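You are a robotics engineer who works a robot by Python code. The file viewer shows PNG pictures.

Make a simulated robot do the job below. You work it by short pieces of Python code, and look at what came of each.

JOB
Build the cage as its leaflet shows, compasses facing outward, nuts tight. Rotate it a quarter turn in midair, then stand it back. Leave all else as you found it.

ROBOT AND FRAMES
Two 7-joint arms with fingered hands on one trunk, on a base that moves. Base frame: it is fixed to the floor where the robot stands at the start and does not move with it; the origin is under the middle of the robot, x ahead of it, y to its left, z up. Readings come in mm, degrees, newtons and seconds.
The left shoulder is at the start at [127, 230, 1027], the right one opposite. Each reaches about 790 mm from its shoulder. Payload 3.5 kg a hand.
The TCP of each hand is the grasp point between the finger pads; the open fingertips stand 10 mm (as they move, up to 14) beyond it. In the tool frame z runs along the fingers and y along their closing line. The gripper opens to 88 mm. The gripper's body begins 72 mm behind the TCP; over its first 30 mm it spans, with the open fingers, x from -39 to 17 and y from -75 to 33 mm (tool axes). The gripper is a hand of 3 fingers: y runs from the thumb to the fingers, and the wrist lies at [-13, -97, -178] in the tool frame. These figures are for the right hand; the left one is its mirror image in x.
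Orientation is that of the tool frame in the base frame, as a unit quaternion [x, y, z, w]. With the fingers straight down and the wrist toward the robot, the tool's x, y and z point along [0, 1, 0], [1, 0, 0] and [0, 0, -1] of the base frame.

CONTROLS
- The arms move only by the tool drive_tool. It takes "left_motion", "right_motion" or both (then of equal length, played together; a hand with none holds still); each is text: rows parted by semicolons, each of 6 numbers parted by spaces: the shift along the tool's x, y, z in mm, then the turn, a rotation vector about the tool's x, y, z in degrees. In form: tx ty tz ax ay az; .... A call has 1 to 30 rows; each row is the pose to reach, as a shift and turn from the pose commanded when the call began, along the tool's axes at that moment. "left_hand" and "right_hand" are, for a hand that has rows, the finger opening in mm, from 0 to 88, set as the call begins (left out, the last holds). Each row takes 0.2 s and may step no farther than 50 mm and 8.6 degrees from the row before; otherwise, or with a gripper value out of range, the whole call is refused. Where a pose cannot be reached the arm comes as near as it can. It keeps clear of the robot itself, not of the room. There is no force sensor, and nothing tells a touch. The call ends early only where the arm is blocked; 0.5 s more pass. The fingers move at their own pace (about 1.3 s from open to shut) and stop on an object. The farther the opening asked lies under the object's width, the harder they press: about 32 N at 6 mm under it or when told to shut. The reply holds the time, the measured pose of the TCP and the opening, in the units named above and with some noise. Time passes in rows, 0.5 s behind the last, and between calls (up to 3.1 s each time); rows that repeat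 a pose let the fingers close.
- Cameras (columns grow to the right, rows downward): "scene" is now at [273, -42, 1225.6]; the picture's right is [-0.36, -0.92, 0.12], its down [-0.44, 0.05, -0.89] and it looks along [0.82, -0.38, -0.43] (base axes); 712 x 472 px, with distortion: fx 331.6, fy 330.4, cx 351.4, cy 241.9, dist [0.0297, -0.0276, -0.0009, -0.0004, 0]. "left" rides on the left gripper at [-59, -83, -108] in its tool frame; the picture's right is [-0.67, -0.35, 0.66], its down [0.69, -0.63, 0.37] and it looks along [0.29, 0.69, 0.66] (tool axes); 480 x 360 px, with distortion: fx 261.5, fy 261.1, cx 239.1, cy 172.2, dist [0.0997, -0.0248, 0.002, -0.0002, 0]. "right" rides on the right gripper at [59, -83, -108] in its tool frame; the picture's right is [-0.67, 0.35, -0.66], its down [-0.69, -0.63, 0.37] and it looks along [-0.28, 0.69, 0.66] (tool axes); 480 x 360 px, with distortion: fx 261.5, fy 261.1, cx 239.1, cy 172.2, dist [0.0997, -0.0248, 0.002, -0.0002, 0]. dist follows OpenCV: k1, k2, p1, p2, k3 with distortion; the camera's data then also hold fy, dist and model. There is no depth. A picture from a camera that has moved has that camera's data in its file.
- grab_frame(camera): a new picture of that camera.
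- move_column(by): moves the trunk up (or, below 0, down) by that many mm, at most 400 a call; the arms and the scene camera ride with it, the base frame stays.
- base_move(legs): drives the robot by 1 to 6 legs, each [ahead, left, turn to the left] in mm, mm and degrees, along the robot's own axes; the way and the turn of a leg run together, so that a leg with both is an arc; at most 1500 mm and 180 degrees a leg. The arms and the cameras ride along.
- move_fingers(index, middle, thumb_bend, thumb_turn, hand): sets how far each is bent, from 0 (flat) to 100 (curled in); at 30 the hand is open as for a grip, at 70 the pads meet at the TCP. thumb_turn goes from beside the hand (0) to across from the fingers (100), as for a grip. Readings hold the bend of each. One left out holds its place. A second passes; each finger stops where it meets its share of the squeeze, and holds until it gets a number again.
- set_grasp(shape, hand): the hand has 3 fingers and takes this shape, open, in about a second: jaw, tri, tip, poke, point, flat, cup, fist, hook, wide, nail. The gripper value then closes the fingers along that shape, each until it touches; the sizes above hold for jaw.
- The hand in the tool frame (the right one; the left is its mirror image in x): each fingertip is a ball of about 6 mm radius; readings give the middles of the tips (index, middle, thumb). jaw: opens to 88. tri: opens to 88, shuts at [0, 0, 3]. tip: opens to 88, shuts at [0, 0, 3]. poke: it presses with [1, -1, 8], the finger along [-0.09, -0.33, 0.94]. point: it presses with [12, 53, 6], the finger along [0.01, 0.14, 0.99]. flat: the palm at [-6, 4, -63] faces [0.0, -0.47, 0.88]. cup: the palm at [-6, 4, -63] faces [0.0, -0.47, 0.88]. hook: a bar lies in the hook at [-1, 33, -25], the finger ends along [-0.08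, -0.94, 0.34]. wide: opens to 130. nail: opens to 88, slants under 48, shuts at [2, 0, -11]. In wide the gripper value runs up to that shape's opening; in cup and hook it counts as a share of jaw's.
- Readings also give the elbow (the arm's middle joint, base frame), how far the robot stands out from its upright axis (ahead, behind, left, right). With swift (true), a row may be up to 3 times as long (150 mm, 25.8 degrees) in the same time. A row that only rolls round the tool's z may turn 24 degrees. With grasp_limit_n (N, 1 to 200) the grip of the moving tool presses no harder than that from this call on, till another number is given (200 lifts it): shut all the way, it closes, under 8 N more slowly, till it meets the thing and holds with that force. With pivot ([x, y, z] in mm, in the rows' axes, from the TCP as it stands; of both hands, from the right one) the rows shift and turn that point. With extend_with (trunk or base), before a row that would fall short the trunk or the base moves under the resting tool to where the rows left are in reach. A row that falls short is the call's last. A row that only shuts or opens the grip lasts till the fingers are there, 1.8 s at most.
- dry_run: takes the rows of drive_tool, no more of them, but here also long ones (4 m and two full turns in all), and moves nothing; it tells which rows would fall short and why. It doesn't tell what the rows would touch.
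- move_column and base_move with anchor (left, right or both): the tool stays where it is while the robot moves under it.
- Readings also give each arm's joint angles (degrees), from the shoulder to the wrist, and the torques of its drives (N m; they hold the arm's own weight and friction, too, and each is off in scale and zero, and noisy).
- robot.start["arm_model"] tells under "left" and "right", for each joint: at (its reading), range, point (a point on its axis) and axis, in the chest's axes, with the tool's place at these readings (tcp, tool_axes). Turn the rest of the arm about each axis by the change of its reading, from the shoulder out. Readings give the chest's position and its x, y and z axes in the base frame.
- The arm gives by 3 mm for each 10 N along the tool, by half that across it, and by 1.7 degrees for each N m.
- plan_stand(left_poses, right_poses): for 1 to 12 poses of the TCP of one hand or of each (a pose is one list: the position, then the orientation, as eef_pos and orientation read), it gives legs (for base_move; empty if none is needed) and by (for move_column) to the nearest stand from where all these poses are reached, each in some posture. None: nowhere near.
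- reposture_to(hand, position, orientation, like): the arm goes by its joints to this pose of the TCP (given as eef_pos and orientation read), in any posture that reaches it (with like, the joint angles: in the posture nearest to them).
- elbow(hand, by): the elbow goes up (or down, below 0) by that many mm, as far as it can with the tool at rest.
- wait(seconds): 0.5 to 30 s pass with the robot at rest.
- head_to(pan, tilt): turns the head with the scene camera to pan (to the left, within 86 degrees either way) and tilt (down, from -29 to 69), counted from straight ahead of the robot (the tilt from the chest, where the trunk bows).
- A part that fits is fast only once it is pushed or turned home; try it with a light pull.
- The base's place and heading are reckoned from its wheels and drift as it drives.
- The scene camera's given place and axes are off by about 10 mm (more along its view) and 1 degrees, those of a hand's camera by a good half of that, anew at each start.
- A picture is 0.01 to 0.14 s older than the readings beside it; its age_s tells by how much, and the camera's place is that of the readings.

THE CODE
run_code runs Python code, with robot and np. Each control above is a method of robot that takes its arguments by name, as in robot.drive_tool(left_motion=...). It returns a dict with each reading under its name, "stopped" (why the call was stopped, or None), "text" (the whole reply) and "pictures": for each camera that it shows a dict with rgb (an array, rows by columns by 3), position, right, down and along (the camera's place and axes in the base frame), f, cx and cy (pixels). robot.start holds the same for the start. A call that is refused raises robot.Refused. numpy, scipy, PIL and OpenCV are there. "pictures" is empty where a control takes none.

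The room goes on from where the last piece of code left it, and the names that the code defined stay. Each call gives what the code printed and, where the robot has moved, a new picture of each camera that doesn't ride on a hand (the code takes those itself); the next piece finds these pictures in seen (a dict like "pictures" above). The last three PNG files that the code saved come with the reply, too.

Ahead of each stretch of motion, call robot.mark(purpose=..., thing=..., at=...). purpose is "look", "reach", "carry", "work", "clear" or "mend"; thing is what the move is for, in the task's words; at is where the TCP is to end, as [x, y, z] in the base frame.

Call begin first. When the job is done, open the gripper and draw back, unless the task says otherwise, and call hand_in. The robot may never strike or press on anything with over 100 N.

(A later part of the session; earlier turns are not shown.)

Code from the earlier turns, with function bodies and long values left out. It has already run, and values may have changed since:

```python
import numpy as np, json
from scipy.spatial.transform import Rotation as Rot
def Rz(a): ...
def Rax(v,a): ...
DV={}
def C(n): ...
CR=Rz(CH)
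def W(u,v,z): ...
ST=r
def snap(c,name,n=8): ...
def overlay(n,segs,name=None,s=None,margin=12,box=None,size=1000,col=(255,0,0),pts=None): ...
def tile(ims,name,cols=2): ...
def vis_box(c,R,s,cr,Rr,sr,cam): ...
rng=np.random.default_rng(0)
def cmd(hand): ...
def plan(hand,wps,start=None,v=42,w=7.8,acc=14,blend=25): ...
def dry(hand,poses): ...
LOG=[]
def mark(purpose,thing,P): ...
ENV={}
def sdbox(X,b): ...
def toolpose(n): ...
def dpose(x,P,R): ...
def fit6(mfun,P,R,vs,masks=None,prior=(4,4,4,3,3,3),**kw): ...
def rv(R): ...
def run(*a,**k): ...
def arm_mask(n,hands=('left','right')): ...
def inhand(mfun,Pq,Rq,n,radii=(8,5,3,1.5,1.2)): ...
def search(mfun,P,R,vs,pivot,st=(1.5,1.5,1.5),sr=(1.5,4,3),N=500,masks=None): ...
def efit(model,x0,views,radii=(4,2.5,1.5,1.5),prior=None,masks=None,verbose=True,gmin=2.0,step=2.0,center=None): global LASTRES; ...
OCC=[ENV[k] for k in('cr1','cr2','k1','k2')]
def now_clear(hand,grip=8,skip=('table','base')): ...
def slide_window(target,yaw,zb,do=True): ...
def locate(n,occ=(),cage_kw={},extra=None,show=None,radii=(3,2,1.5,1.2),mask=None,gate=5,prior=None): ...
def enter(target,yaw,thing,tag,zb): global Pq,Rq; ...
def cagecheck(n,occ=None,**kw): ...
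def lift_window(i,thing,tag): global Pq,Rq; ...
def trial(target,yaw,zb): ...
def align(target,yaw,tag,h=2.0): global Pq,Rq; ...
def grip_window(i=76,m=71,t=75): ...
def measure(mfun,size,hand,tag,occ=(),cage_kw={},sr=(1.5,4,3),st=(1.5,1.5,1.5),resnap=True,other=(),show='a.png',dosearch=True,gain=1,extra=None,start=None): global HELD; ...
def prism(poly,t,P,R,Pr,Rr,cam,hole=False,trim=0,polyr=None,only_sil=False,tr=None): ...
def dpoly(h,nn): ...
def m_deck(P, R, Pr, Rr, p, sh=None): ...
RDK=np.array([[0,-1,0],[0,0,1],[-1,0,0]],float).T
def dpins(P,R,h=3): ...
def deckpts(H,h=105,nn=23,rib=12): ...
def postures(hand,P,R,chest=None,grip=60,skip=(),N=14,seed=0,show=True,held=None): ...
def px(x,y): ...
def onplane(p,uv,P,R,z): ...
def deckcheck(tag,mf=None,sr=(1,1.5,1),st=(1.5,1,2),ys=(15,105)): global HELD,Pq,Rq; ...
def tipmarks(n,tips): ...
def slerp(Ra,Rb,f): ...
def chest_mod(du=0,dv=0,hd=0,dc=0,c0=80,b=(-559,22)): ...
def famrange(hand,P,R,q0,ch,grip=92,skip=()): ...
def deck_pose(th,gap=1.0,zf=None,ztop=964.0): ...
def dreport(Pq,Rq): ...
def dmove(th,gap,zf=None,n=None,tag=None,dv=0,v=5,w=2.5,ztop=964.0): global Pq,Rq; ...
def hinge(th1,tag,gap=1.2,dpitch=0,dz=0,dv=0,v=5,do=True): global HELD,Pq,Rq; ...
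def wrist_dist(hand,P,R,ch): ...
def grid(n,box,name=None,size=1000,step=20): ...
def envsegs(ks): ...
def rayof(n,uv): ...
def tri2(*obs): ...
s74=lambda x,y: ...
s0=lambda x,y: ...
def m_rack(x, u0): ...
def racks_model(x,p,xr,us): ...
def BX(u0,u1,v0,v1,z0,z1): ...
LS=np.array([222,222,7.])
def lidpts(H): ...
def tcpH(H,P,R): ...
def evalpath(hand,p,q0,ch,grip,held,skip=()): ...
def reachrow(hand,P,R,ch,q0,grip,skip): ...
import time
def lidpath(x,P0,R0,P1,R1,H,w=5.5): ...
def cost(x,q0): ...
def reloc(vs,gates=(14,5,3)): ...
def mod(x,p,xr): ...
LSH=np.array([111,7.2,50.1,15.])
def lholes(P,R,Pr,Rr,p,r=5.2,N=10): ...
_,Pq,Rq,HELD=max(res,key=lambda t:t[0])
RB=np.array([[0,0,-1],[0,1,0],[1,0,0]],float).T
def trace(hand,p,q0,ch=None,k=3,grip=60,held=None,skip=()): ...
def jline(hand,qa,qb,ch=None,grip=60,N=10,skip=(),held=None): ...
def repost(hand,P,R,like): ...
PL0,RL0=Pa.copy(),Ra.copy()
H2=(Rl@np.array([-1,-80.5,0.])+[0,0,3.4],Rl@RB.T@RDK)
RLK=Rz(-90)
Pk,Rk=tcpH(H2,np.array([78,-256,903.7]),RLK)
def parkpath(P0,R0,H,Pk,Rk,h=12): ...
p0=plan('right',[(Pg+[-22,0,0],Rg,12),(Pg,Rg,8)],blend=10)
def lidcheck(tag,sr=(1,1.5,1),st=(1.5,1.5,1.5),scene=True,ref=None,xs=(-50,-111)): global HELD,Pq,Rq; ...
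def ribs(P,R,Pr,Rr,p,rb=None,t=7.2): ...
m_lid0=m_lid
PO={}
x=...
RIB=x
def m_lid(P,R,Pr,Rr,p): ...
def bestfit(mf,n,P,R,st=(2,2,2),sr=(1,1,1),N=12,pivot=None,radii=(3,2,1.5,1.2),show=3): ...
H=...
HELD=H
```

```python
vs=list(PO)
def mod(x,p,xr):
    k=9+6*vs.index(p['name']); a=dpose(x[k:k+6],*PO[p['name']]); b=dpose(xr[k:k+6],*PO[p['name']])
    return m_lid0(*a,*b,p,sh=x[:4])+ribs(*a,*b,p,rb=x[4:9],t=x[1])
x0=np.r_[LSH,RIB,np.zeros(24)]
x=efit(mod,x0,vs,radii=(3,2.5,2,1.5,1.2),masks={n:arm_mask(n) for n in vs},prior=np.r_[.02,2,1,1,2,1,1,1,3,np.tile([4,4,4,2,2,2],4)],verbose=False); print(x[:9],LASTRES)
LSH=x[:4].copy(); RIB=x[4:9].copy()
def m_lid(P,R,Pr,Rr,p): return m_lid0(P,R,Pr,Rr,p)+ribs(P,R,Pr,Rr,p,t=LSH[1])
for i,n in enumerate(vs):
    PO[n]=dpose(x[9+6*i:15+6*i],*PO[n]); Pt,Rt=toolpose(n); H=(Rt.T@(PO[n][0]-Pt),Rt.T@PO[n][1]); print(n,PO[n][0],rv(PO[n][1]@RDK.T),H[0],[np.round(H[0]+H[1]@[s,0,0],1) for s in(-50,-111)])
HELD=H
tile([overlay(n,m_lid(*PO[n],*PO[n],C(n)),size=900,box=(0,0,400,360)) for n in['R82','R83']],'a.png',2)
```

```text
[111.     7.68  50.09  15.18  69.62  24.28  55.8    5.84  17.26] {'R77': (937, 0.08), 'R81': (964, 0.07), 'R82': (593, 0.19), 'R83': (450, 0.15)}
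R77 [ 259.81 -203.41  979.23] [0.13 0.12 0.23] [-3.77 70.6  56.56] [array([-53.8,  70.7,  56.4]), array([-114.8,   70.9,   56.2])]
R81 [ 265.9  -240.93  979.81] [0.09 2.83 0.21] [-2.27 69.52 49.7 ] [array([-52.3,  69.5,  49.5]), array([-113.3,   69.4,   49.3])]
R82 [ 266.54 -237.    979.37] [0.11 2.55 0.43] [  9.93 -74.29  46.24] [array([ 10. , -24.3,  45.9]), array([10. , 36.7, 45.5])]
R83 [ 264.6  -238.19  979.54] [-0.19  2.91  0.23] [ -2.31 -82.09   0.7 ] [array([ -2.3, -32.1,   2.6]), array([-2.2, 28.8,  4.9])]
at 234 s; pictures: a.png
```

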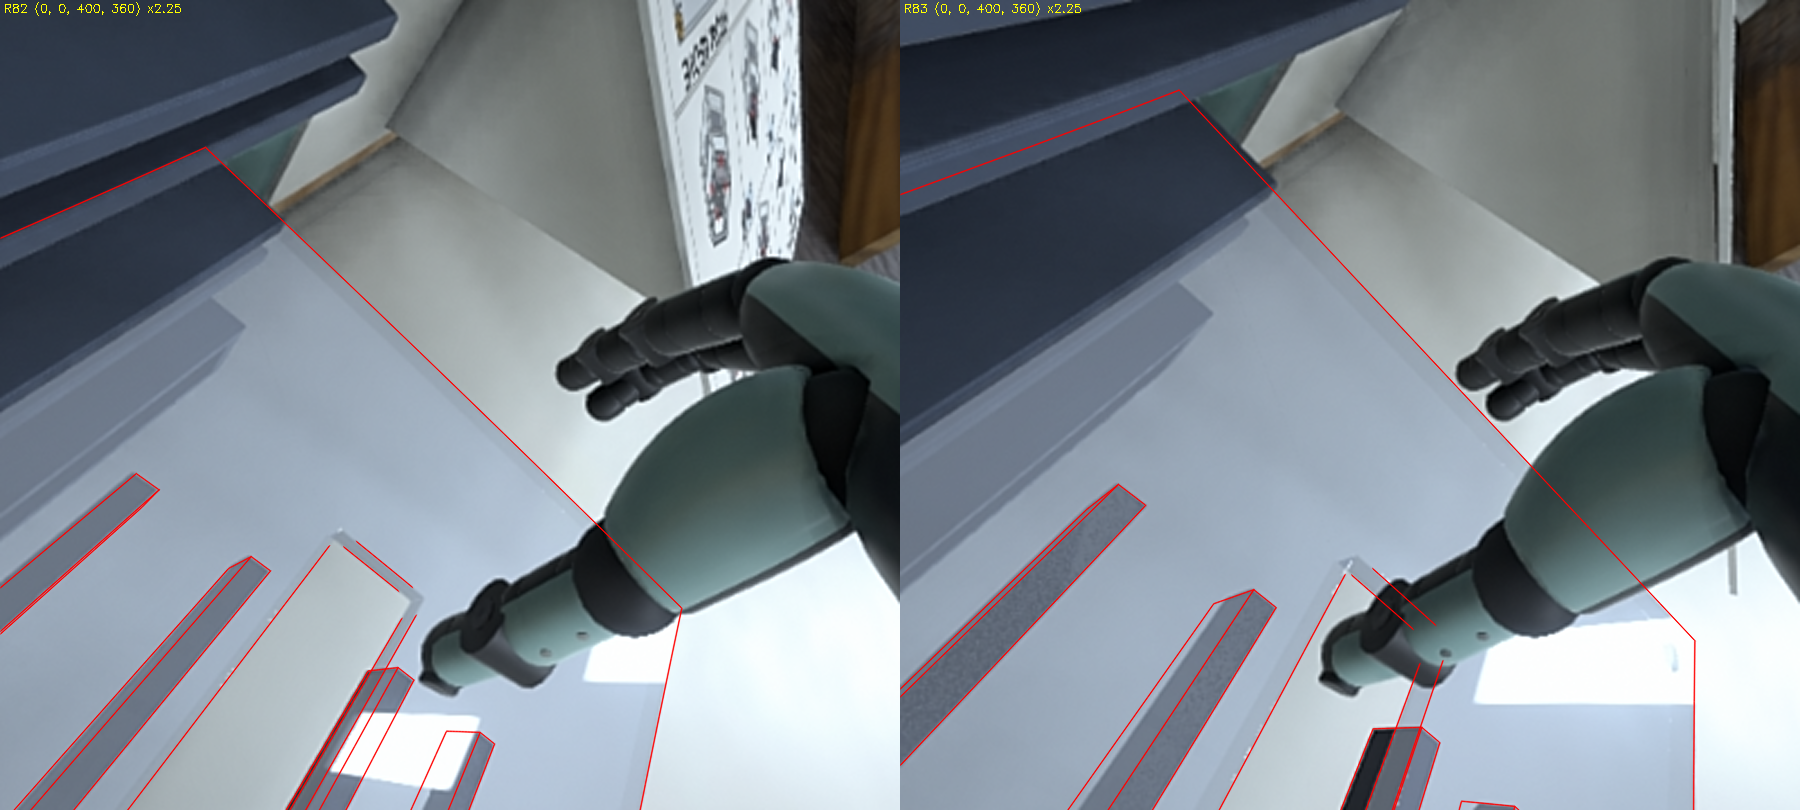

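```python
def lidcheck(tag,sr=(.7,1.5,.7),st=(1,1,1.5),ref=None,xs=(-50,-111),N=10):
    global Pq,Rq,HELD
    n='R'+tag; snap('right',n); snap('scene','S'+tag); Pt,Rt=toolpose(n); c0=(Pt+Rt@HELD[0],Rt@HELD[1]); ref=RB.T@RDK if ref is None else ref; out=[]
    for c in [c0]+[search(m_lid,*c0,vs,Pt,st=st,sr=sr,N=600) for vs in([n],[n],[n,'S'+tag])]:
        a,b,H=inhand(m_lid,*c,n,radii=(2.5,2,1.5,1.2)); k,r=LASTRES[n]; out.append((k/(r+.05),a,b,H,k,r)); print('   ',k,r,H[0],rv(H[1]@ref.T))
    _,Pq,Rq,H,k,r=max(out,key=lambda t:t[0])
    print('in hand',H[0],'tilt',rv(H[1]@ref.T),'turned',rv(H[1]@HELD[1].T),(k,r),'thumb/finger edges',[np.round(H[0]+H[1]@[x,0,0],1) for x in xs]); HELD=H
    tile([overlay(n,m_lid(Pq,Rq,Pq,Rq,C(n)),size=900,box=(0,0,480,360)),overlay('S'+tag,m_lid(Pq,Rq,Pq,Rq,C('S'+tag)),size=675,margin=25)],'b.png',2)
P0,R0=cmd('right'); P1=P0+R0@[-1,-1.5,0.2]
run(right=[(P1,R0)]*4,rg=50); print(ST['right_fingertips'],ST['right_bend']); HELD=(HELD[0]+[1,1.5,0],HELD[1]); lidcheck('84')
```

```text
t=235.7 right at [ 262.58 -158.66  980.3 ] meas-cmd [ 0.35 -0.14  1.11] [-0.32 -0.06 -0.04] grip 49.4 q [ 113.   65. -112.   72.   65.   30.  -57.] elbow [-174. -339. 1100.]
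[[6.0, 32.8, 3.7], [-8.7, 34.7, 3.7], [0.2, -33.3, 3.0]] [45.0, 45.0, 49.0, 99.0]
search [ 0.22  0.56  0.98  0.78 -0.22  0.17] 0.686
search [ 0.13  0.68  0.72  0.63 -0.53  0.06] 0.69
search [ 0.05  0.23  0.9   0.64 -0.22  0.03] 0.672
    467 0.16 [ -1.3  -80.46   0.4 ] [1.95 0.12 0.04]
    518 0.21 [ -1.46 -79.71   1.26] [ 1.94 -0.3   0.57]
    517 0.22 [ -1.46 -79.71   1.25] [ 1.94 -0.3   0.57]
    518 0.23 [ -1.46 -79.71   1.26] [ 1.94 -0.31  0.57]
in hand [ -1.3  -80.46   0.4 ] tilt [1.95 0.12 0.04] turned [-0.2  -0.05  0.08] (467, 0.16) thumb/finger edges [array([ -1.3, -30.5,   2.1]), array([-1.4, 30.5,  4.2])]
at 236 s; pictures: scene, b.png
```

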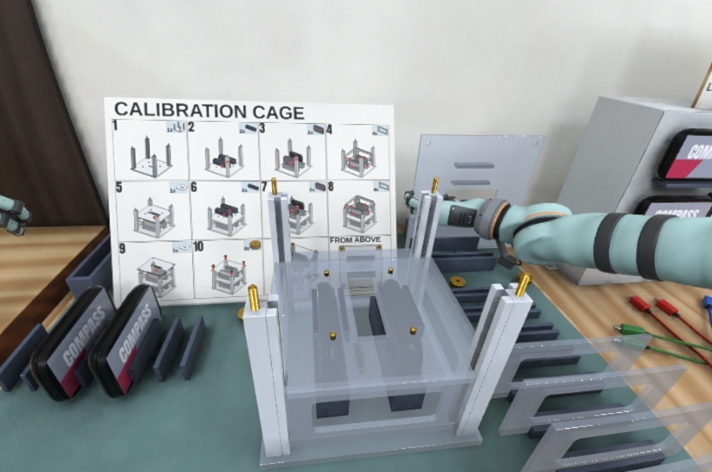

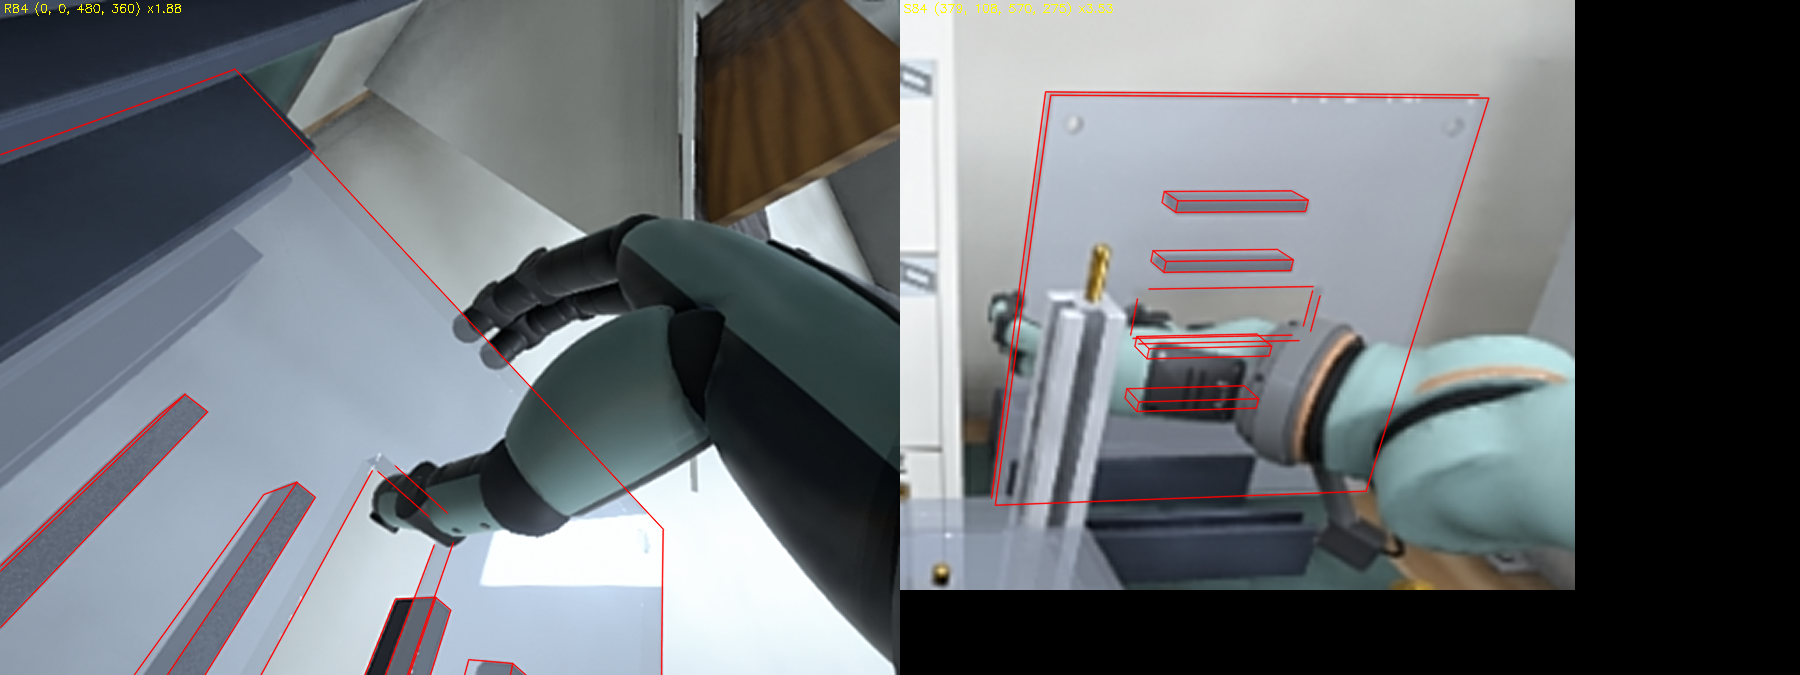

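```python
last=None
for s,c,e in LOG:
    k=(str(s['left_fingertips']),)
    if k!=last: print(round(s['time_s'],1),s['left_gripper_width'],s['left_fingertips'],s['left_bend'])
    last=k
a=overlay('R84',[],size=800,box=(220,140,300,220),pts=tipmarks('R84',ST['right_fingertips'][:2])); b=overlay('R84',[],size=800,box=(180,225,270,315),pts=tipmarks('R84',ST['right_fingertips'][2:])); tile([a,b,overlay('S84',[],size=800,box=(400,175,470,235))],'a.png',2)
```

```text
14.8 60.4 [[-5.3, 34.9, 3.5], [8.6, 34.4, 2.7], [0.6, -35.4, 3.0]] [44.0, 44.0, 42.0, 99.0]
17.3 54.9 [[-3.7, 33.9, 2.9], [8.0, 33.8, 3.5], [-0.6, -35.3, 2.6]] [45.0, 45.0, 46.0, 99.0]
18.8 29.0 [[-5.4, 19.4, 3.0], [9.3, 20.8, 3.3], [-0.8, -21.4, 1.8]] [58.0, 58.0, 55.0, 100.0]
23.7 23.6 [[-5.4, 19.4, 3.0], [7.3, 20.3, 3.3], [0.9, -21.0, 2.2]] [59.0, 58.0, 60.0, 100.0]
24.7 23.6 [[-5.4, 19.4, 3.0], [7.9, 19.9, 3.0], [0.4, -21.3, 0.8]] [59.0, 58.0, 55.0, 100.0]
28.7 23.5 [[-5.4, 19.4, 3.0], [10.7, 19.0, 3.2], [0.4, -21.3, 0.8]] [59.0, 58.0, 55.0, 100.0]
31.5 53.3 [[-5.5, 33.1, 2.8], [9.5, 33.2, 3.6], [-0.6, -33.4, 2.2]] [45.0, 45.0, 46.0, 100.0]
36.4 53.3 [[-5.5, 33.1, 2.8], [9.5, 33.2, 3.6], [-0.8, -33.4, 2.1]] [45.0, 45.0, 46.0, 100.0]
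38.1 28.3 [[-5.2, 19.0, 2.4], [8.9, 20.0, 3.1], [0.6, -22.3, 2.7]] [58.0, 58.0, 56.0, 100.0]
42.8 27.5 [[-5.9, 18.8, 3.3], [8.9, 20.0, 3.1], [0.6, -22.3, 2.7]] [58.0, 57.0, 56.0, 100.0]
44.7 27.5 [[-5.9, 18.8, 3.3], [8.9, 20.0, 3.1], [-0.6, -21.5, 2.5]] [58.0, 57.0, 56.0, 100.0]
45.9 50.2 [[-4.8, 32.4, 3.0], [8.4, 32.1, 2.8], [-0.2, -33.0, 1.8]] [47.0, 46.0, 48.0, 99.0]
49.4 35.9 [[-4.9, 24.4, 3.8], [9.0, 23.9, 3.6], [0.3, -23.8, 1.5]] [53.0, 54.0, 52.0, 100.0]
51.0 12.3 [[-5.6, 10.8, 4.0], [9.4, 12.1, 3.4], [0.4, -16.9, 2.3]] [65.0, 64.0, 61.0, 100.0]
54.8 11.7 [[-5.6, 10.8, 4.0], [9.4, 12.1, 3.4], [-0.1, -15.5, 3.5]] [65.0, 64.0, 62.0, 100.0]
57.2 11.7 [[-5.6, 10.8, 4.0], [9.4, 12.1, 3.4], [-0.9, -16.9, 1.7]] [65.0, 65.0, 61.0, 100.0]
58.5 11.6 [[-5.6, 10.8, 4.0], [9.4, 12.1, 3.4], [-0.2, -14.8, 1.8]] [65.0, 64.0, 61.0, 100.0]
59.5 31.0 [[-5.2, 22.7, 3.7], [9.7, 22.4, 2.5], [0.8, -24.2, 2.9]] [55.0, 55.0, 55.0, 100.0]
66.6 36.6 [[-5.5, 25.2, 3.5], [9.5, 25.1, 2.8], [-0.5, -25.8, 3.2]] [53.0, 53.0, 53.0, 100.0]
67.9 12.4 [[-5.7, 10.8, 4.8], [9.7, 10.9, 3.8], [0.4, -17.5, 2.6]] [64.0, 64.0, 61.0, 100.0]
72.5 10.0 [[-5.7, 10.8, 4.8], [8.9, 12.0, 3.1], [-0.6, -16.4, 3.4]] [64.0, 65.0, 61.0, 100.0]
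79.3 10.0 [[-5.7, 10.8, 4.8], [8.9, 12.0, 3.1], [0.3, -15.5, 3.0]] [64.0, 65.0, 61.0, 100.0]
81.4 34.8 [[-5.5, 23.5, 3.5], [8.9, 23.4, 2.2], [0.3, -26.7, 1.3]] [54.0, 54.0, 55.0, 100.0]
84.9 36.7 [[-5.5, 23.5, 3.5], [9.1, 23.8, 3.1], [-0.1, -24.7, 2.4]] [53.0, 54.0, 53.0, 100.0]
208.3 46.4 [[-4.9, 29.7, 3.0], [9.5, 30.2, 2.7], [0.1, -31.0, 1.9]] [49.0, 49.0, 50.0, 100.0]
at 236 s; pictures: a.png
```

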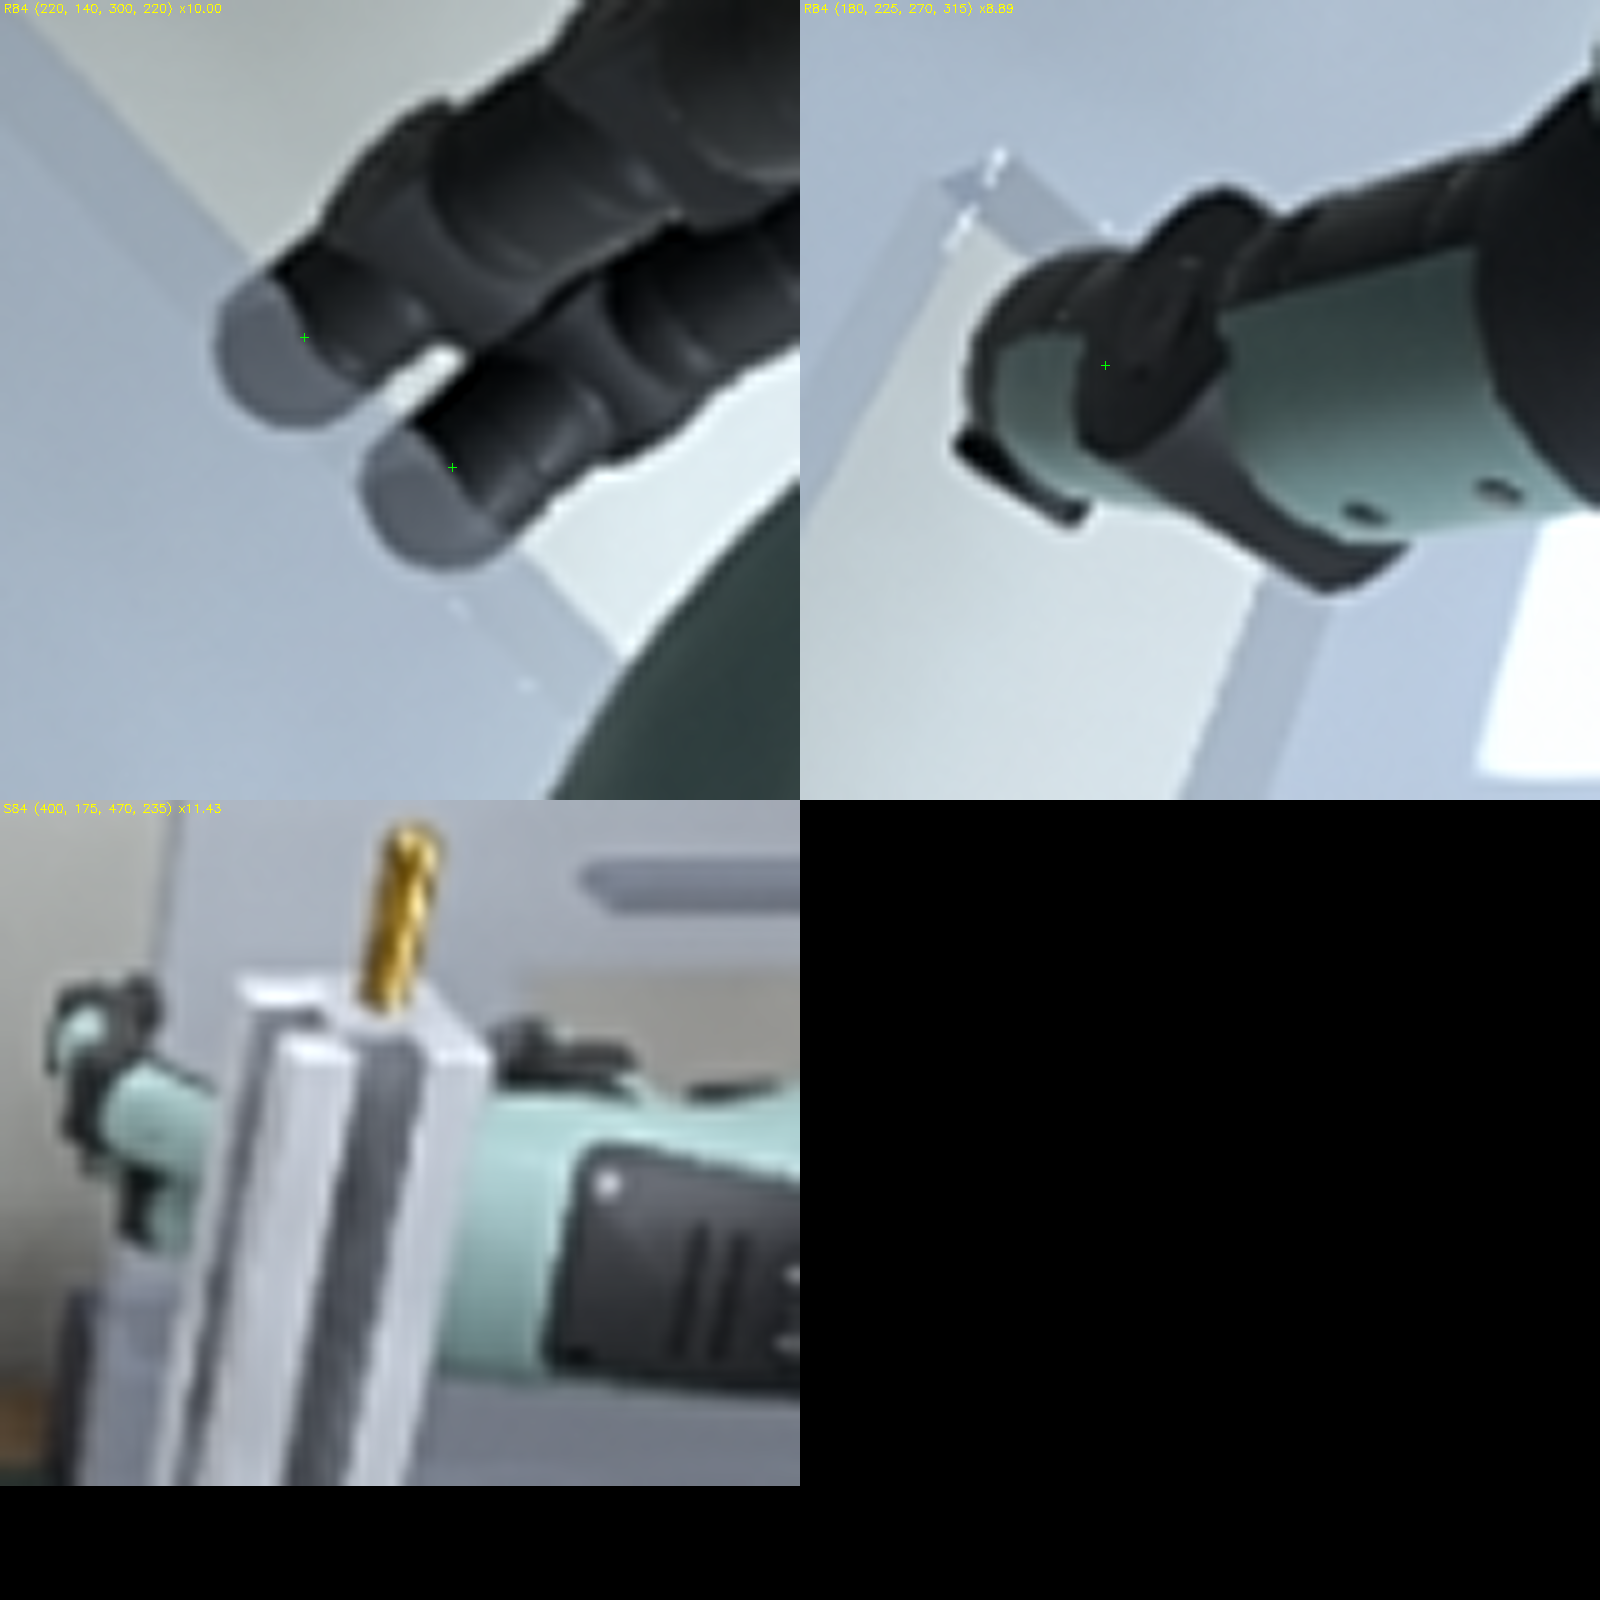

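```python
P0,R0=cmd('right'); up=R0@[-1,0,0]; up[1]=0; ENV.pop('lid',None); mark('carry','lid',Pk)
run(right=[(P0+up*d,R0) for d in(5,13,24,36,44)]); print(ST['right_fingertips'],ST['right_bend']); lidcheck('85',sr=(3,3,3),st=(1.5,1.5,3))
```

```text
t=237.2 right at [ 267.21 -159.51 1023.4 ] meas-cmd [ 3.   -0.99  0.25] [ 0.34  0.24 -0.06] grip 48.8 q [ 120.   65. -117.   71.   62.   30.  -49.] elbow [-183. -331. 1125.]
[[4.8, 33.4, 3.8], [-9.3, 33.1, 2.7], [6.8, -34.7, 2.8]] [44.0, 46.0, 50.0, 96.0]
search [-0.83  1.36 -5.69  6.89  0.15  0.77] 0.473
search [-0.38  0.14 -4.36  8.29  0.61  0.31] 0.61
search [-0.5   1.38 -4.5   7.92  0.47 -0.5 ] 0.571
    97 0.34 [ -0.77 -81.15   0.71] [2.4  1.05 0.1 ]
    559 0.16 [ 14.85 -80.1    1.03] [1.46 0.91 8.96]
    562 0.18 [ 14.86 -80.11   1.02] [1.47 0.91 8.97]
    562 0.18 [ 14.85 -80.11   1.03] [1.47 0.91 8.97]
in hand [ 14.85 -80.1    1.03] tilt [1.46 0.91 8.96] turned [-0.48  0.63  8.93] (559, 0.16) thumb/finger edges [array([  7.1, -30.7,   2.4]), array([-2.4, 29.5,  4. ])]
at 237 s; pictures: scene, b.png
```

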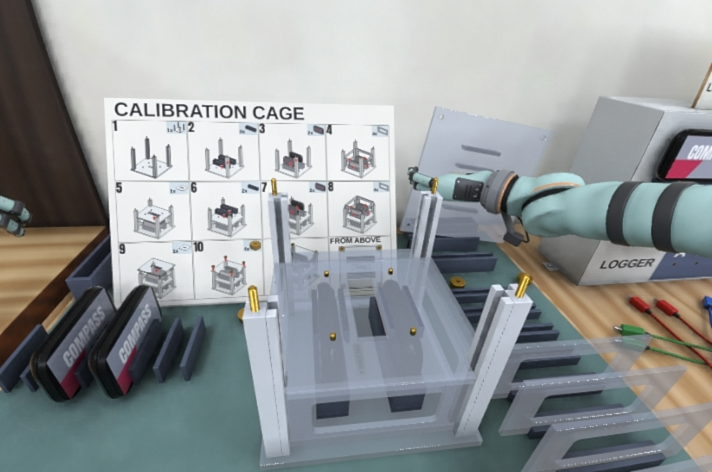

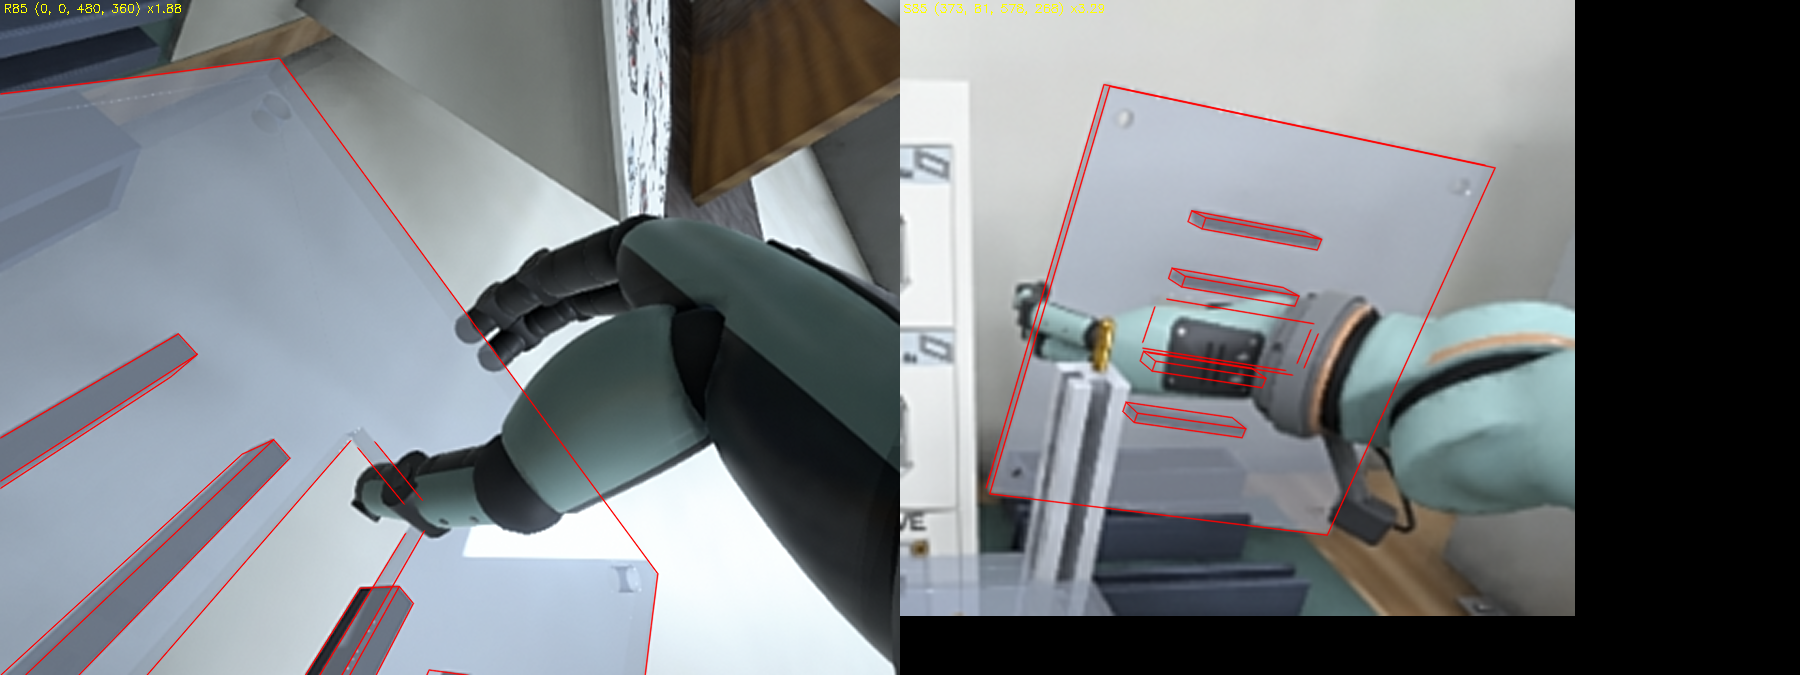

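```python
P0,R0=cmd('right'); Pk,Rk=tcpH(H2,np.array([78,-256,904.5]),RLK); wps=[(P0+[0,-3,24],R0,14,12)]
for f,u,z in((.25,215,1048),(.5,155,1008)):
    R=slerp(R0,Rk,f); wps.append((np.array([u,-250,z])-R@H2[0],R))
p=plan('right',wps,blend=30,w=5,v=24,acc=6); trace('right',p,ST['right_joint angles'],held=lidpts(HELD),k=2); assert dry('right',p)
run(right=p); print(ST['right_fingertips'],ST['right_bend']); lidcheck('86',sr=(3,3,3),st=(1.5,1.5,2)); print(Pq)
```

```text
0 [ 121.   65. -118.   70.   60.   30.  -47.] err 0 elb [-178. -328. 1129.] [(4, 'held', 'rackL'), (21, 'held', 'table')]
2 [ 126.   66. -123.   71.   57.   30.  -38.] err 0 elb [-186. -327. 1148.] [(20, 'held', 'rackL'), (32, 'mid0', 'leaflet')]
4 [ 137.   66. -135.   75.   50.   29.  -21.] err 0 elb [-201. -322. 1182.] [(24, 'held', 'rackD'), (37, 'idx0', 'leaflet')]
6 [ 144.   66. -143.   77.   36.   31.    1.] err 0 elb [-216. -318. 1205.] [(34, 'held', 'rackD'), (36, 'held', 'logger')]
8 [ 147.   67. -143.   80.   16.   33.   23.] err 0 elb [-226. -324. 1211.] [(27, 'held', 'postBR'), (33, 'held', 'logger')]
10 [ 148.   69. -142.   81.    3.   37.   38.] err 0 elb [-231. -328. 1213.] [(20, 'held', 'postBR'), (25, 'held', 'deck')]
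12 [ 149.   68. -144.   81.    0.   40.   41.] err 0 elb [-233. -326. 1217.] [(21, 'held', 'postBR'), (24, 'idx0', 'postBR')]
dry right 13 every row is in reach
t=240.3 right at [ 151.22 -170.41 1010.  ] meas-cmd [-0.35 -0.78 -0.01] [0.11 0.31 0.14] grip 50.1 q [ 151.   67. -148.   82.    5.   40.   38.] elbow [-239. -323. 1228.]
[[6.4, 33.5, 2.3], [-8.2, 32.6, 3.2], [0.1, -35.0, 2.7]] [44.0, 46.0, 49.0, 99.0]
search [ 0.33 -0.51  2.2  -1.44 -8.02  1.47] 0.425
search [ 0.33 -0.82  1.48 -0.1  -8.53  3.43] 0.43
search [ 0.79 -0.88 -2.14  1.48 -6.89  0.24] 0.47
    258 0.24 [ 14.83 -80.41   0.9 ] [ 1.21 -0.3   8.69]
    352 0.31 [  9.23 -81.53   2.46] [ 0.16 -7.17  6.43]
    356 0.32 [  9.08 -81.89   4.39] [-1.05 -7.26  6.37]
    493 0.22 [ 15.12 -78.4   10.4 ] [-1.39 -7.11  9.11]
in hand [ 15.12 -78.4   10.4 ] tilt [-1.39 -7.11  9.11] turned [-2.21 -8.21  0.08] (493, 0.22) thumb/finger edges [array([  7.3, -29. ,   8.7]), array([-2.2, 31.2,  6.6])]
[ 146.52 -247.61  991.34]
at 240 s; pictures: scene, b.png
```

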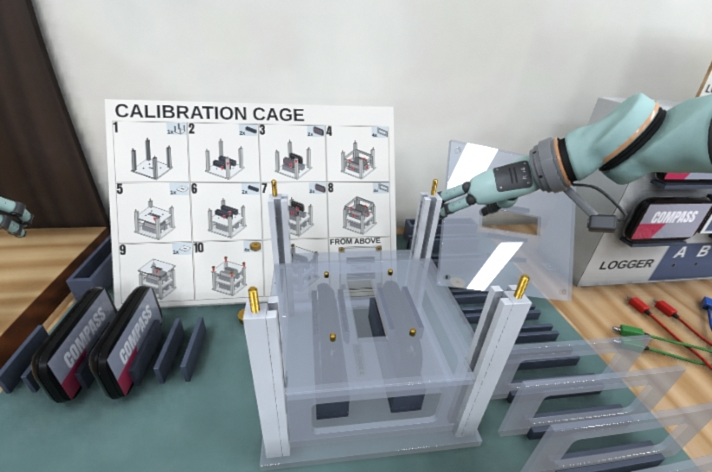

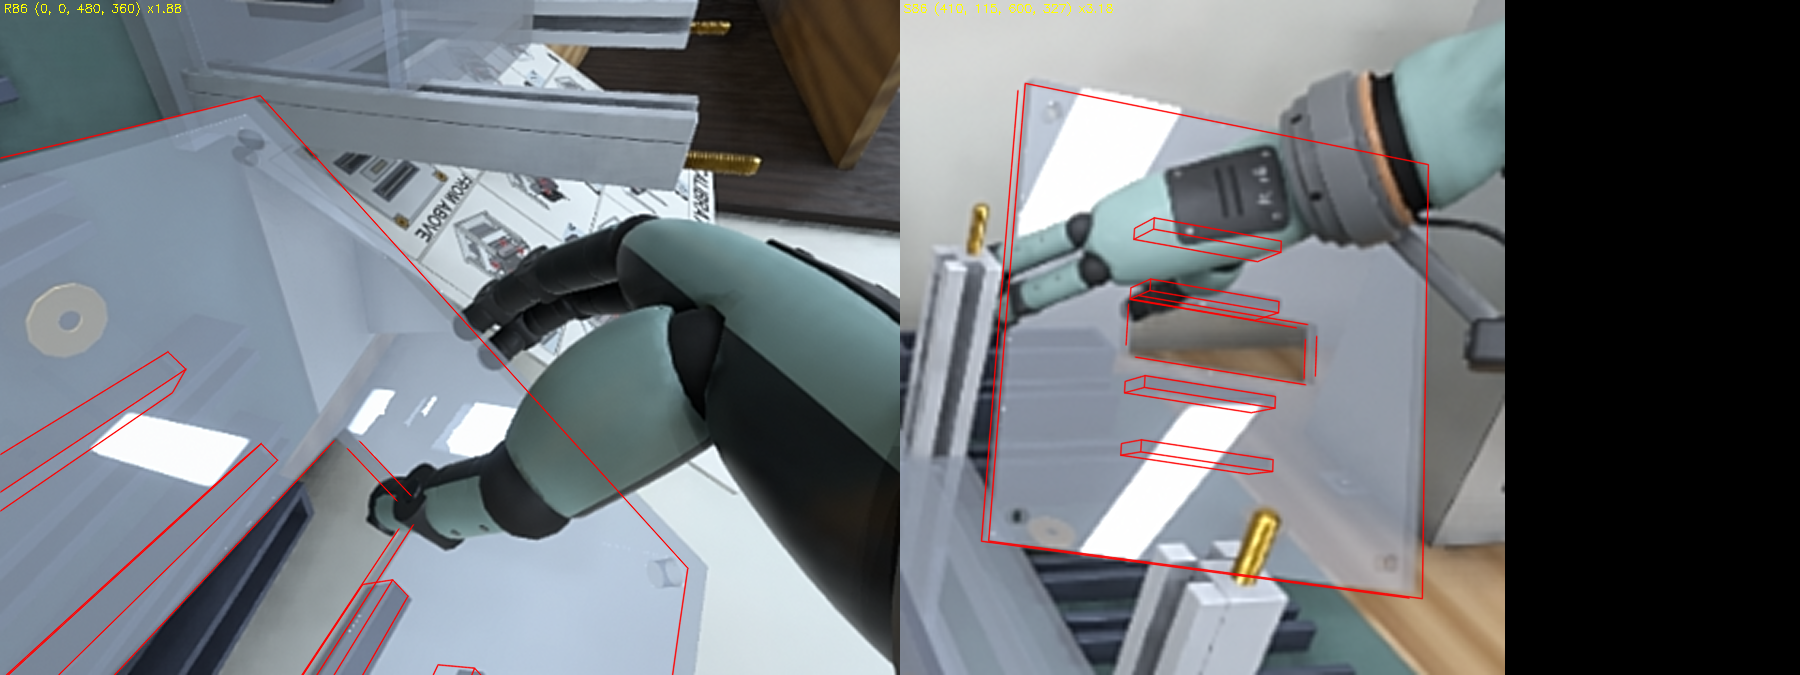

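```python
def m_lidh(P,R,Pr,Rr,p): return m_lid0(P,R,Pr,Rr,p)+lholes(P,R,Pr,Rr,p,r=4.6,N=8)
def lidfit(tag,starts,N=700,sr=(2.5,3,2),st=(2,1.5,2.5)):
    global Pq,Rq,HELD
    n='R'+tag; s='S'+tag; DV[n]=np.zeros(6); locate(s,OCC+[(Pq,Rq,LS+20)],{}); Pt,Rt=toolpose(n); out=[]; ref=RB.T@RDK; mk={v:arm_mask(v) for v in(n,s)}
    for H in starts:
        c=search(m_lidh,Pt+Rt@H[0],Rt@H[1],[n,s],Pt,st=st,sr=sr,N=N); a,b=fit6(m_lidh,*c,[n,s],mk,radii=(3,2,1.5),verbose=False); L=dict(LASTRES); H=(Rt.T@(a-Pt),Rt.T@b)
        out.append((sum(k/(r+.1) for k,r in L.values()),a,b,H)); print('   ',L,H[0],rv(H[1]@ref.T))
    _,Pq,Rq,HELD=max(out,key=lambda t:t[0]); T=np.array(ST['right_fingertips']); print('tips in the lid frame',[np.round(HELD[1].T@(t-HELD[0]),1) for t in T],'tilt',rv(HELD[1]@ref.T),'centre',Pq)
    tile([overlay(n,m_lidh(Pq,Rq,Pq,Rq,C(n)),size=900,box=(0,0,480,360)),overlay(s,m_lidh(Pq,Rq,Pq,Rq,C(s)),size=675,margin=25)],'b.png',2)
def Hrot(H,r): D=Rot.from_rotvec(np.radians(r)).as_matrix(); return (D@H[0],D@H[1])
lidfit('86',[HELD,Hrot(HELD,[0,-4,0]),Hrot(HELD,[-3,-4,0]),Hrot(HELD,[2,-2,0])])
```

```text
locate S86 [-0.42 -0.11 -0.42 -0.02  0.06 -0.04] map pts 322 {'S86': (1774, 0.2)}
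search [-3.04 -0.78  1.04  0.47 -2.61  1.22] 0.772
    {'R86': (316, 0.19), 'S86': (375, 0.38)} [ 15.32 -79.39   9.09] [-2.4  -9.49  8.53]
search [-2.83 -1.15  1.4   0.21  1.49  1.09] 0.776
    {'R86': (316, 0.2), 'S86': (376, 0.38)} [ 15.32 -79.4    9.09] [-2.41 -9.5   8.53]
search [-3.01 -1.37  1.21 -1.75  1.61 -0.76] 0.77
    {'R86': (316, 0.21), 'S86': (376, 0.38)} [ 15.32 -79.39   9.09] [-2.4  -9.49  8.53]
search [-3.01 -1.2   1.18  1.46 -0.5   2.43] 0.773
    {'R86': (316, 0.19), 'S86': (375, 0.39)} [ 15.33 -79.4    9.08] [-2.4  -9.5   8.53]
tips in the lid frame [array([-113.2,   -7.3,    1.9]), array([-114.4,    7. ,   -1.4]), array([-46.4,   9.2,   2.5])] tilt [-2.4  -9.49  8.53] centre [ 145.5  -248.65  992.13]
at 240 s; pictures: b.png
```

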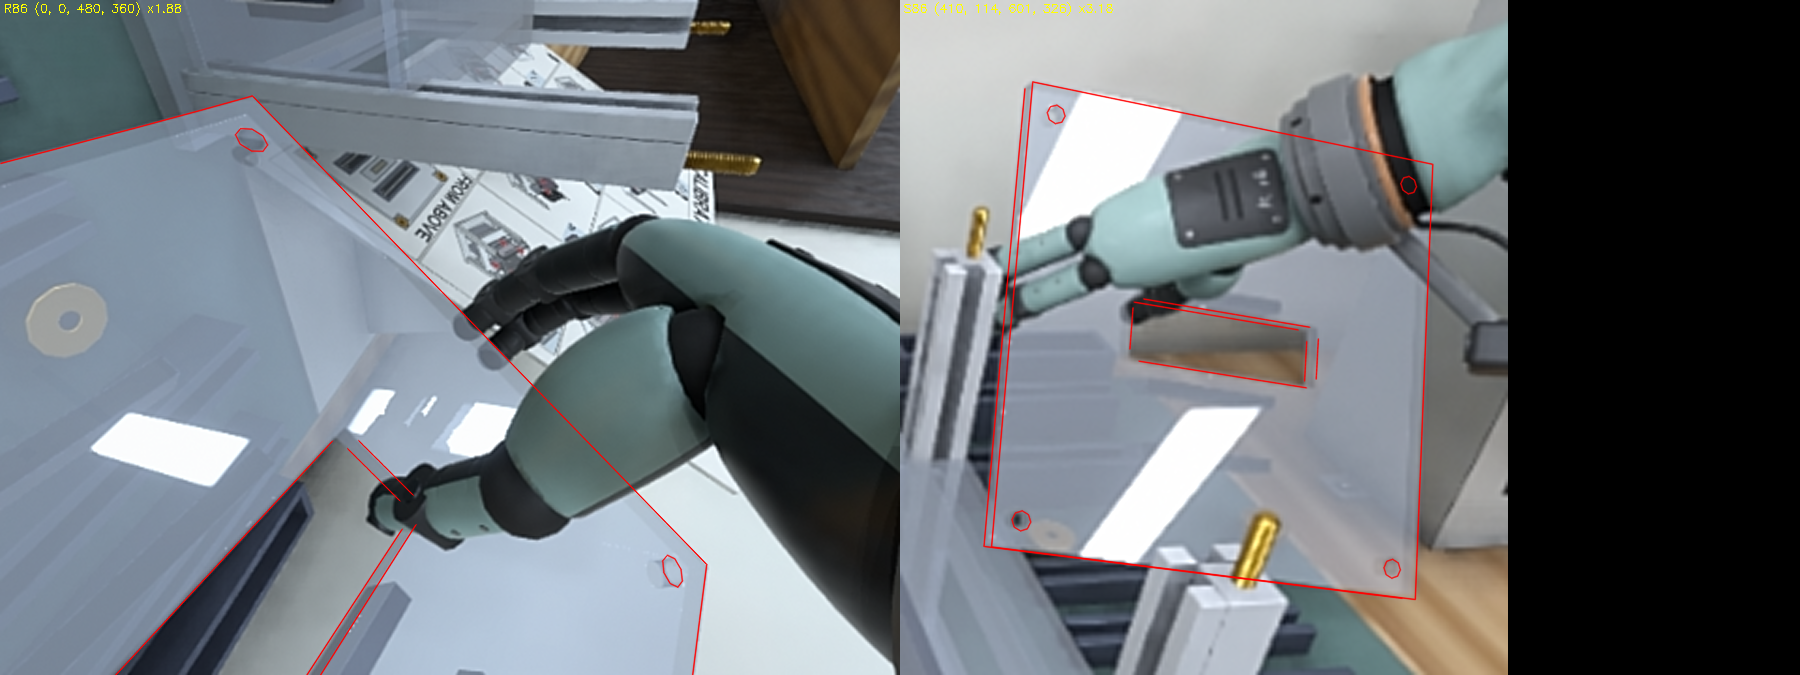

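```python
def lid_tilt(th): return Rax([0,1,0],-th)@Rz(180)
def lid_park(th,v=-226,dz=0):
    s,c=np.sin(np.radians(th)),np.cos(np.radians(th)); e=np.array([c,0,s]); nn=np.array([-s,0,c])
    a=np.array([-26.6,v,884.5])+99*e+4*nn; b=np.array([57.5,v,884.5])+(99-85.8)*e+21.3*nn
    return (a if th>11.6 else b)+[0,0,dz],lid_tilt(th)
print(lid_park(11.61)[0],lid_park(11.6)[0],lid_park(0)[0],'now incl',np.degrees(np.arccos(Rq[2,2])))
P0,R0=cmd('right'); HP=lidpts(HELD); Ra=lid_tilt(66)@HELD[1].T; wps=[]
for f,c in((.2,[165,-243,1020]),(.5,[172,-238,1045]),(.8,[150,-232,1040]),(1,[85,-228,1010])):
    R=slerp(R0,Ra,f); wps.append((np.array(c)-R@HELD[0],R))
Pb,Rb=tcpH(HELD,*lid_park(62,dz=8)); wps.append((Pb,Rb,20))
p=plan('right',wps,blend=30,w=7.5,v=34,acc=9); q=trace('right',p,ST['right_joint angles'],held=HP,k=2); print(len(p))
p2=[tcpH(HELD,*lid_park(t)) for t in np.linspace(60,0,13)]; trace('right',p2,q,k=3); dry('right',p+p2[::2])
```

```text
[  69.57 -226.    908.34] [  66.15 -226.    908.02] [  70.7 -226.   905.8] now incl 52.99730279792483
0 [ 149.   68. -145.   81.    4.   39.   40.] err 0 elb [-232. -325. 1220.] [(10, 'held', 'racks'), (15, 'held', 'postBR')]
2 [ 147.   69. -142.   78.   10.   37.   43.] err 0 elb [-232. -331. 1215.] [(8, 'held', 'deck'), (8, 'held', 'postBR')]
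4 [ 145.   72. -136.   78.   20.   30.   46.] err 0 elb [-237. -345. 1205.] [(12, 'held', 'racks'), (13, 'held', 'logger')]
6 [ 141.   77. -126.   81.   32.   20.   46.] err 0 elb [-245. -365. 1188.] [(16, 'held', 'logger'), (21, 'held', 'racks')]
8 [117.  86. -92.  90.  50.   2.  35.] err 0 elb [-258. -405. 1132.] [(25, 'held', 'racks'), (28, 'held', 'logger')]
10 [ 69.  84. -33. 102.  33. -21.  57.] err 0 elb [-274. -434. 1036.] [(19, 'held', 'postBR'), (25, 'held', 'deck')]
12 [ 47.  82. -11. 115.  23. -33.  74.] err 0 elb [-308. -449.  993.] [(13, 'held', 'postBR'), (14, 'held', 'deck')]
14 [ 35.  84.  -2. 123.  23. -37.  80.] err 0 elb [-338. -459.  992.] [(7, 'held', 'racks'), (12, 'held', 'deck')]
16 [ 27.  85.   5. 128.  23. -39.  82.] err 0 elb [-358. -465.  994.] [(5, 'held', 'base'), (6, 'held', 'racks')]
17
0 [ 29.  86.   2. 127.  24. -39.  82.] err 0 elb [-355. -464.  997.] [(53, 'fore', 'win1'), (54, 'cam', 'win3')]
3 [ 55.  92. -25. 117.  49. -39.  71.] err 0 elb [-319. -454. 1043.] [(71, 'cam', 'win4'), (73, 'cam', 'win3')]
6 [ 71.  85. -39. 105.  75. -49.  54.] err 0 elb [-276. -435. 1040.] [(70, 'thumb1', 'racks'), (81, 'cam', 'win4')]
9 [ 79.  77. -45.  91.  92. -62.  45.] err 0 elb [-235. -410. 1031.] [(36, 'thumb1', 'racks'), (41, 'mid1', 'rackD')]
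12 [ 86.  69. -50.  75. 106. -77.  42.] err 0 elb [-199. -379. 1030.] [(2, 'mid1', 'rackD'), (16, 'thumb1', 'racks')]
dry right 24 every row is in reach
at 240 s; pictures: scene
```

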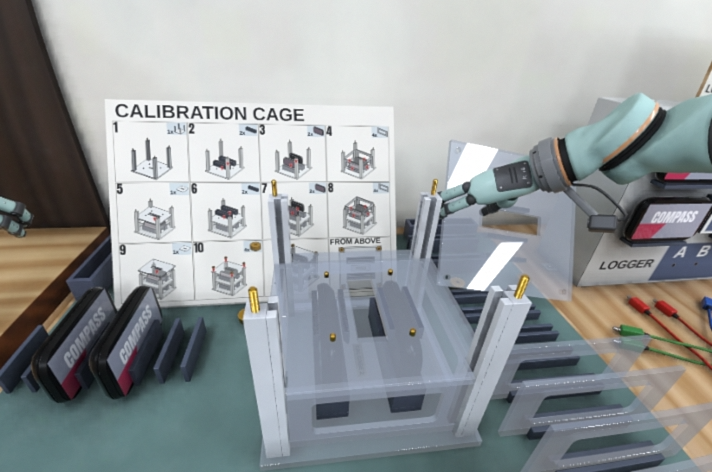

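```python
VP=-240; OB=[ENV[k] for k in('postBR','studBR','postFR','deck','wR','base','logger','docks','leaflet','racks','rackD','rackL','wall','win4','crD')]
HPs=HP[np.abs((HP-HELD[0])@HELD[1]).max(1)>105][::2]
def rollpath(x):
    wps=[]
    for i,f in enumerate((.15,.45,.75,1)):
        R=slerp(R0,Ra,f); wps.append((x[3*i:3*i+3]-R@HELD[0],R))
    return plan('right',wps+[(*tcpH(HELD,*lid_park(62,VP,dz=14)),20)],blend=30,w=7.5,v=34,acc=9)
def clr(p): return np.array([min(sdbox(HPs@R.T+P,b).min() for b in OB) for P,R in p])
def cst(x):
    d=clr(rollpath(x))[1:-2]; return (np.maximum(30-d,0)**2).mean()+.3*max(30-d.min(),0)**2+np.sum(np.diff(np.r_[[Pq],x.reshape(4,3),[[15,VP,985]]],axis=0)**2)/1500
x=np.array([175,-245,1030,190,-240,1060,170,-240,1060,100,-245,1025.]); c=cst(x); t=time.time()
while time.time()-t<25:
    y=x+rng.normal(size=12)*6*(rng.random(12)<.35); cy=cst(y)
    if cy<c: x,c=y,cy
p=rollpath(x); print(np.round(x.reshape(4,3)),np.round(clr(p))); q=trace('right',p,ST['right_joint angles'],held=HP,k=2); print(dry('right',p))
```

```text
[[ 215. -250. 1031.]
 [ 178. -196. 1064.]
 [ 146. -229. 1063.]
 [ 105. -250. 1064.]] [12. 17. 24. 27. 26. 32. 39. 31. 30. 30. 30. 30. 33. 34. 33. 31. 30. 20.  9.  7.]
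0 [ 148.   66. -145.   79.    4.   41.   39.] err 0 elb [-228. -321. 1219.] [(12, 'held', 'racks'), (17, 'held', 'postBR')]
2 [ 143.   62. -141.   66.    7.   47.   41.] err 0 elb [-205. -305. 1206.] [(22, 'held', 'logger'), (25, 'held', 'racks')]
4 [ 142.   62. -138.   63.   14.   42.   47.] err 0 elb [-203. -303. 1205.] [(25, 'held', 'logger'), (26, 'held', 'leaflet')]
6 [ 146.   69. -132.   76.   26.   24.   52.] err 0 elb [-228. -329. 1212.] [(34, 'held', 'postBR'), (39, 'held', 'racks')]
8 [ 137.   81. -116.   87.   39.    8.   48.] err 0 elb [-252. -377. 1179.] [(26, 'held', 'postBR'), (39, 'held', 'deck')]
10 [102.  89. -69.  96.  40. -10.  52.] err 0 elb [-271. -421. 1107.] [(27, 'held', 'postBR'), (34, 'held', 'studBR')]
12 [ 74.  92. -38. 105.  24. -23.  78.] err 0 elb [-299. -443. 1069.] [(33, 'held', 'postBR'), (37, 'held', 'deck')]
14 [ 60.  95. -27. 112.  17. -27.  91.] err 0 elb [-324. -453. 1065.] [(33, 'held', 'deck'), (34, 'held', 'postBR')]
16 [ 45. 100. -17. 119.   9. -30. 104.] err 0 elb [-352. -459. 1073.] [(30, 'held', 'deck'), (31, 'held', 'postBR')]
18 [ 20. 106.   2. 124.  -2. -33. 120.] err 0 elb [-377. -458. 1096.] [(9, 'held', 'racks'), (24, 'held', 'base')]
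19 [ 11. 105.  10. 125.  -1. -34. 119.] err 0 elb [-382. -460. 1090.] [(7, 'held', 'racks'), (17, 'held', 'win4')]
dry right 20 every row is in reach
True
at 240 s; pictures: scene
```

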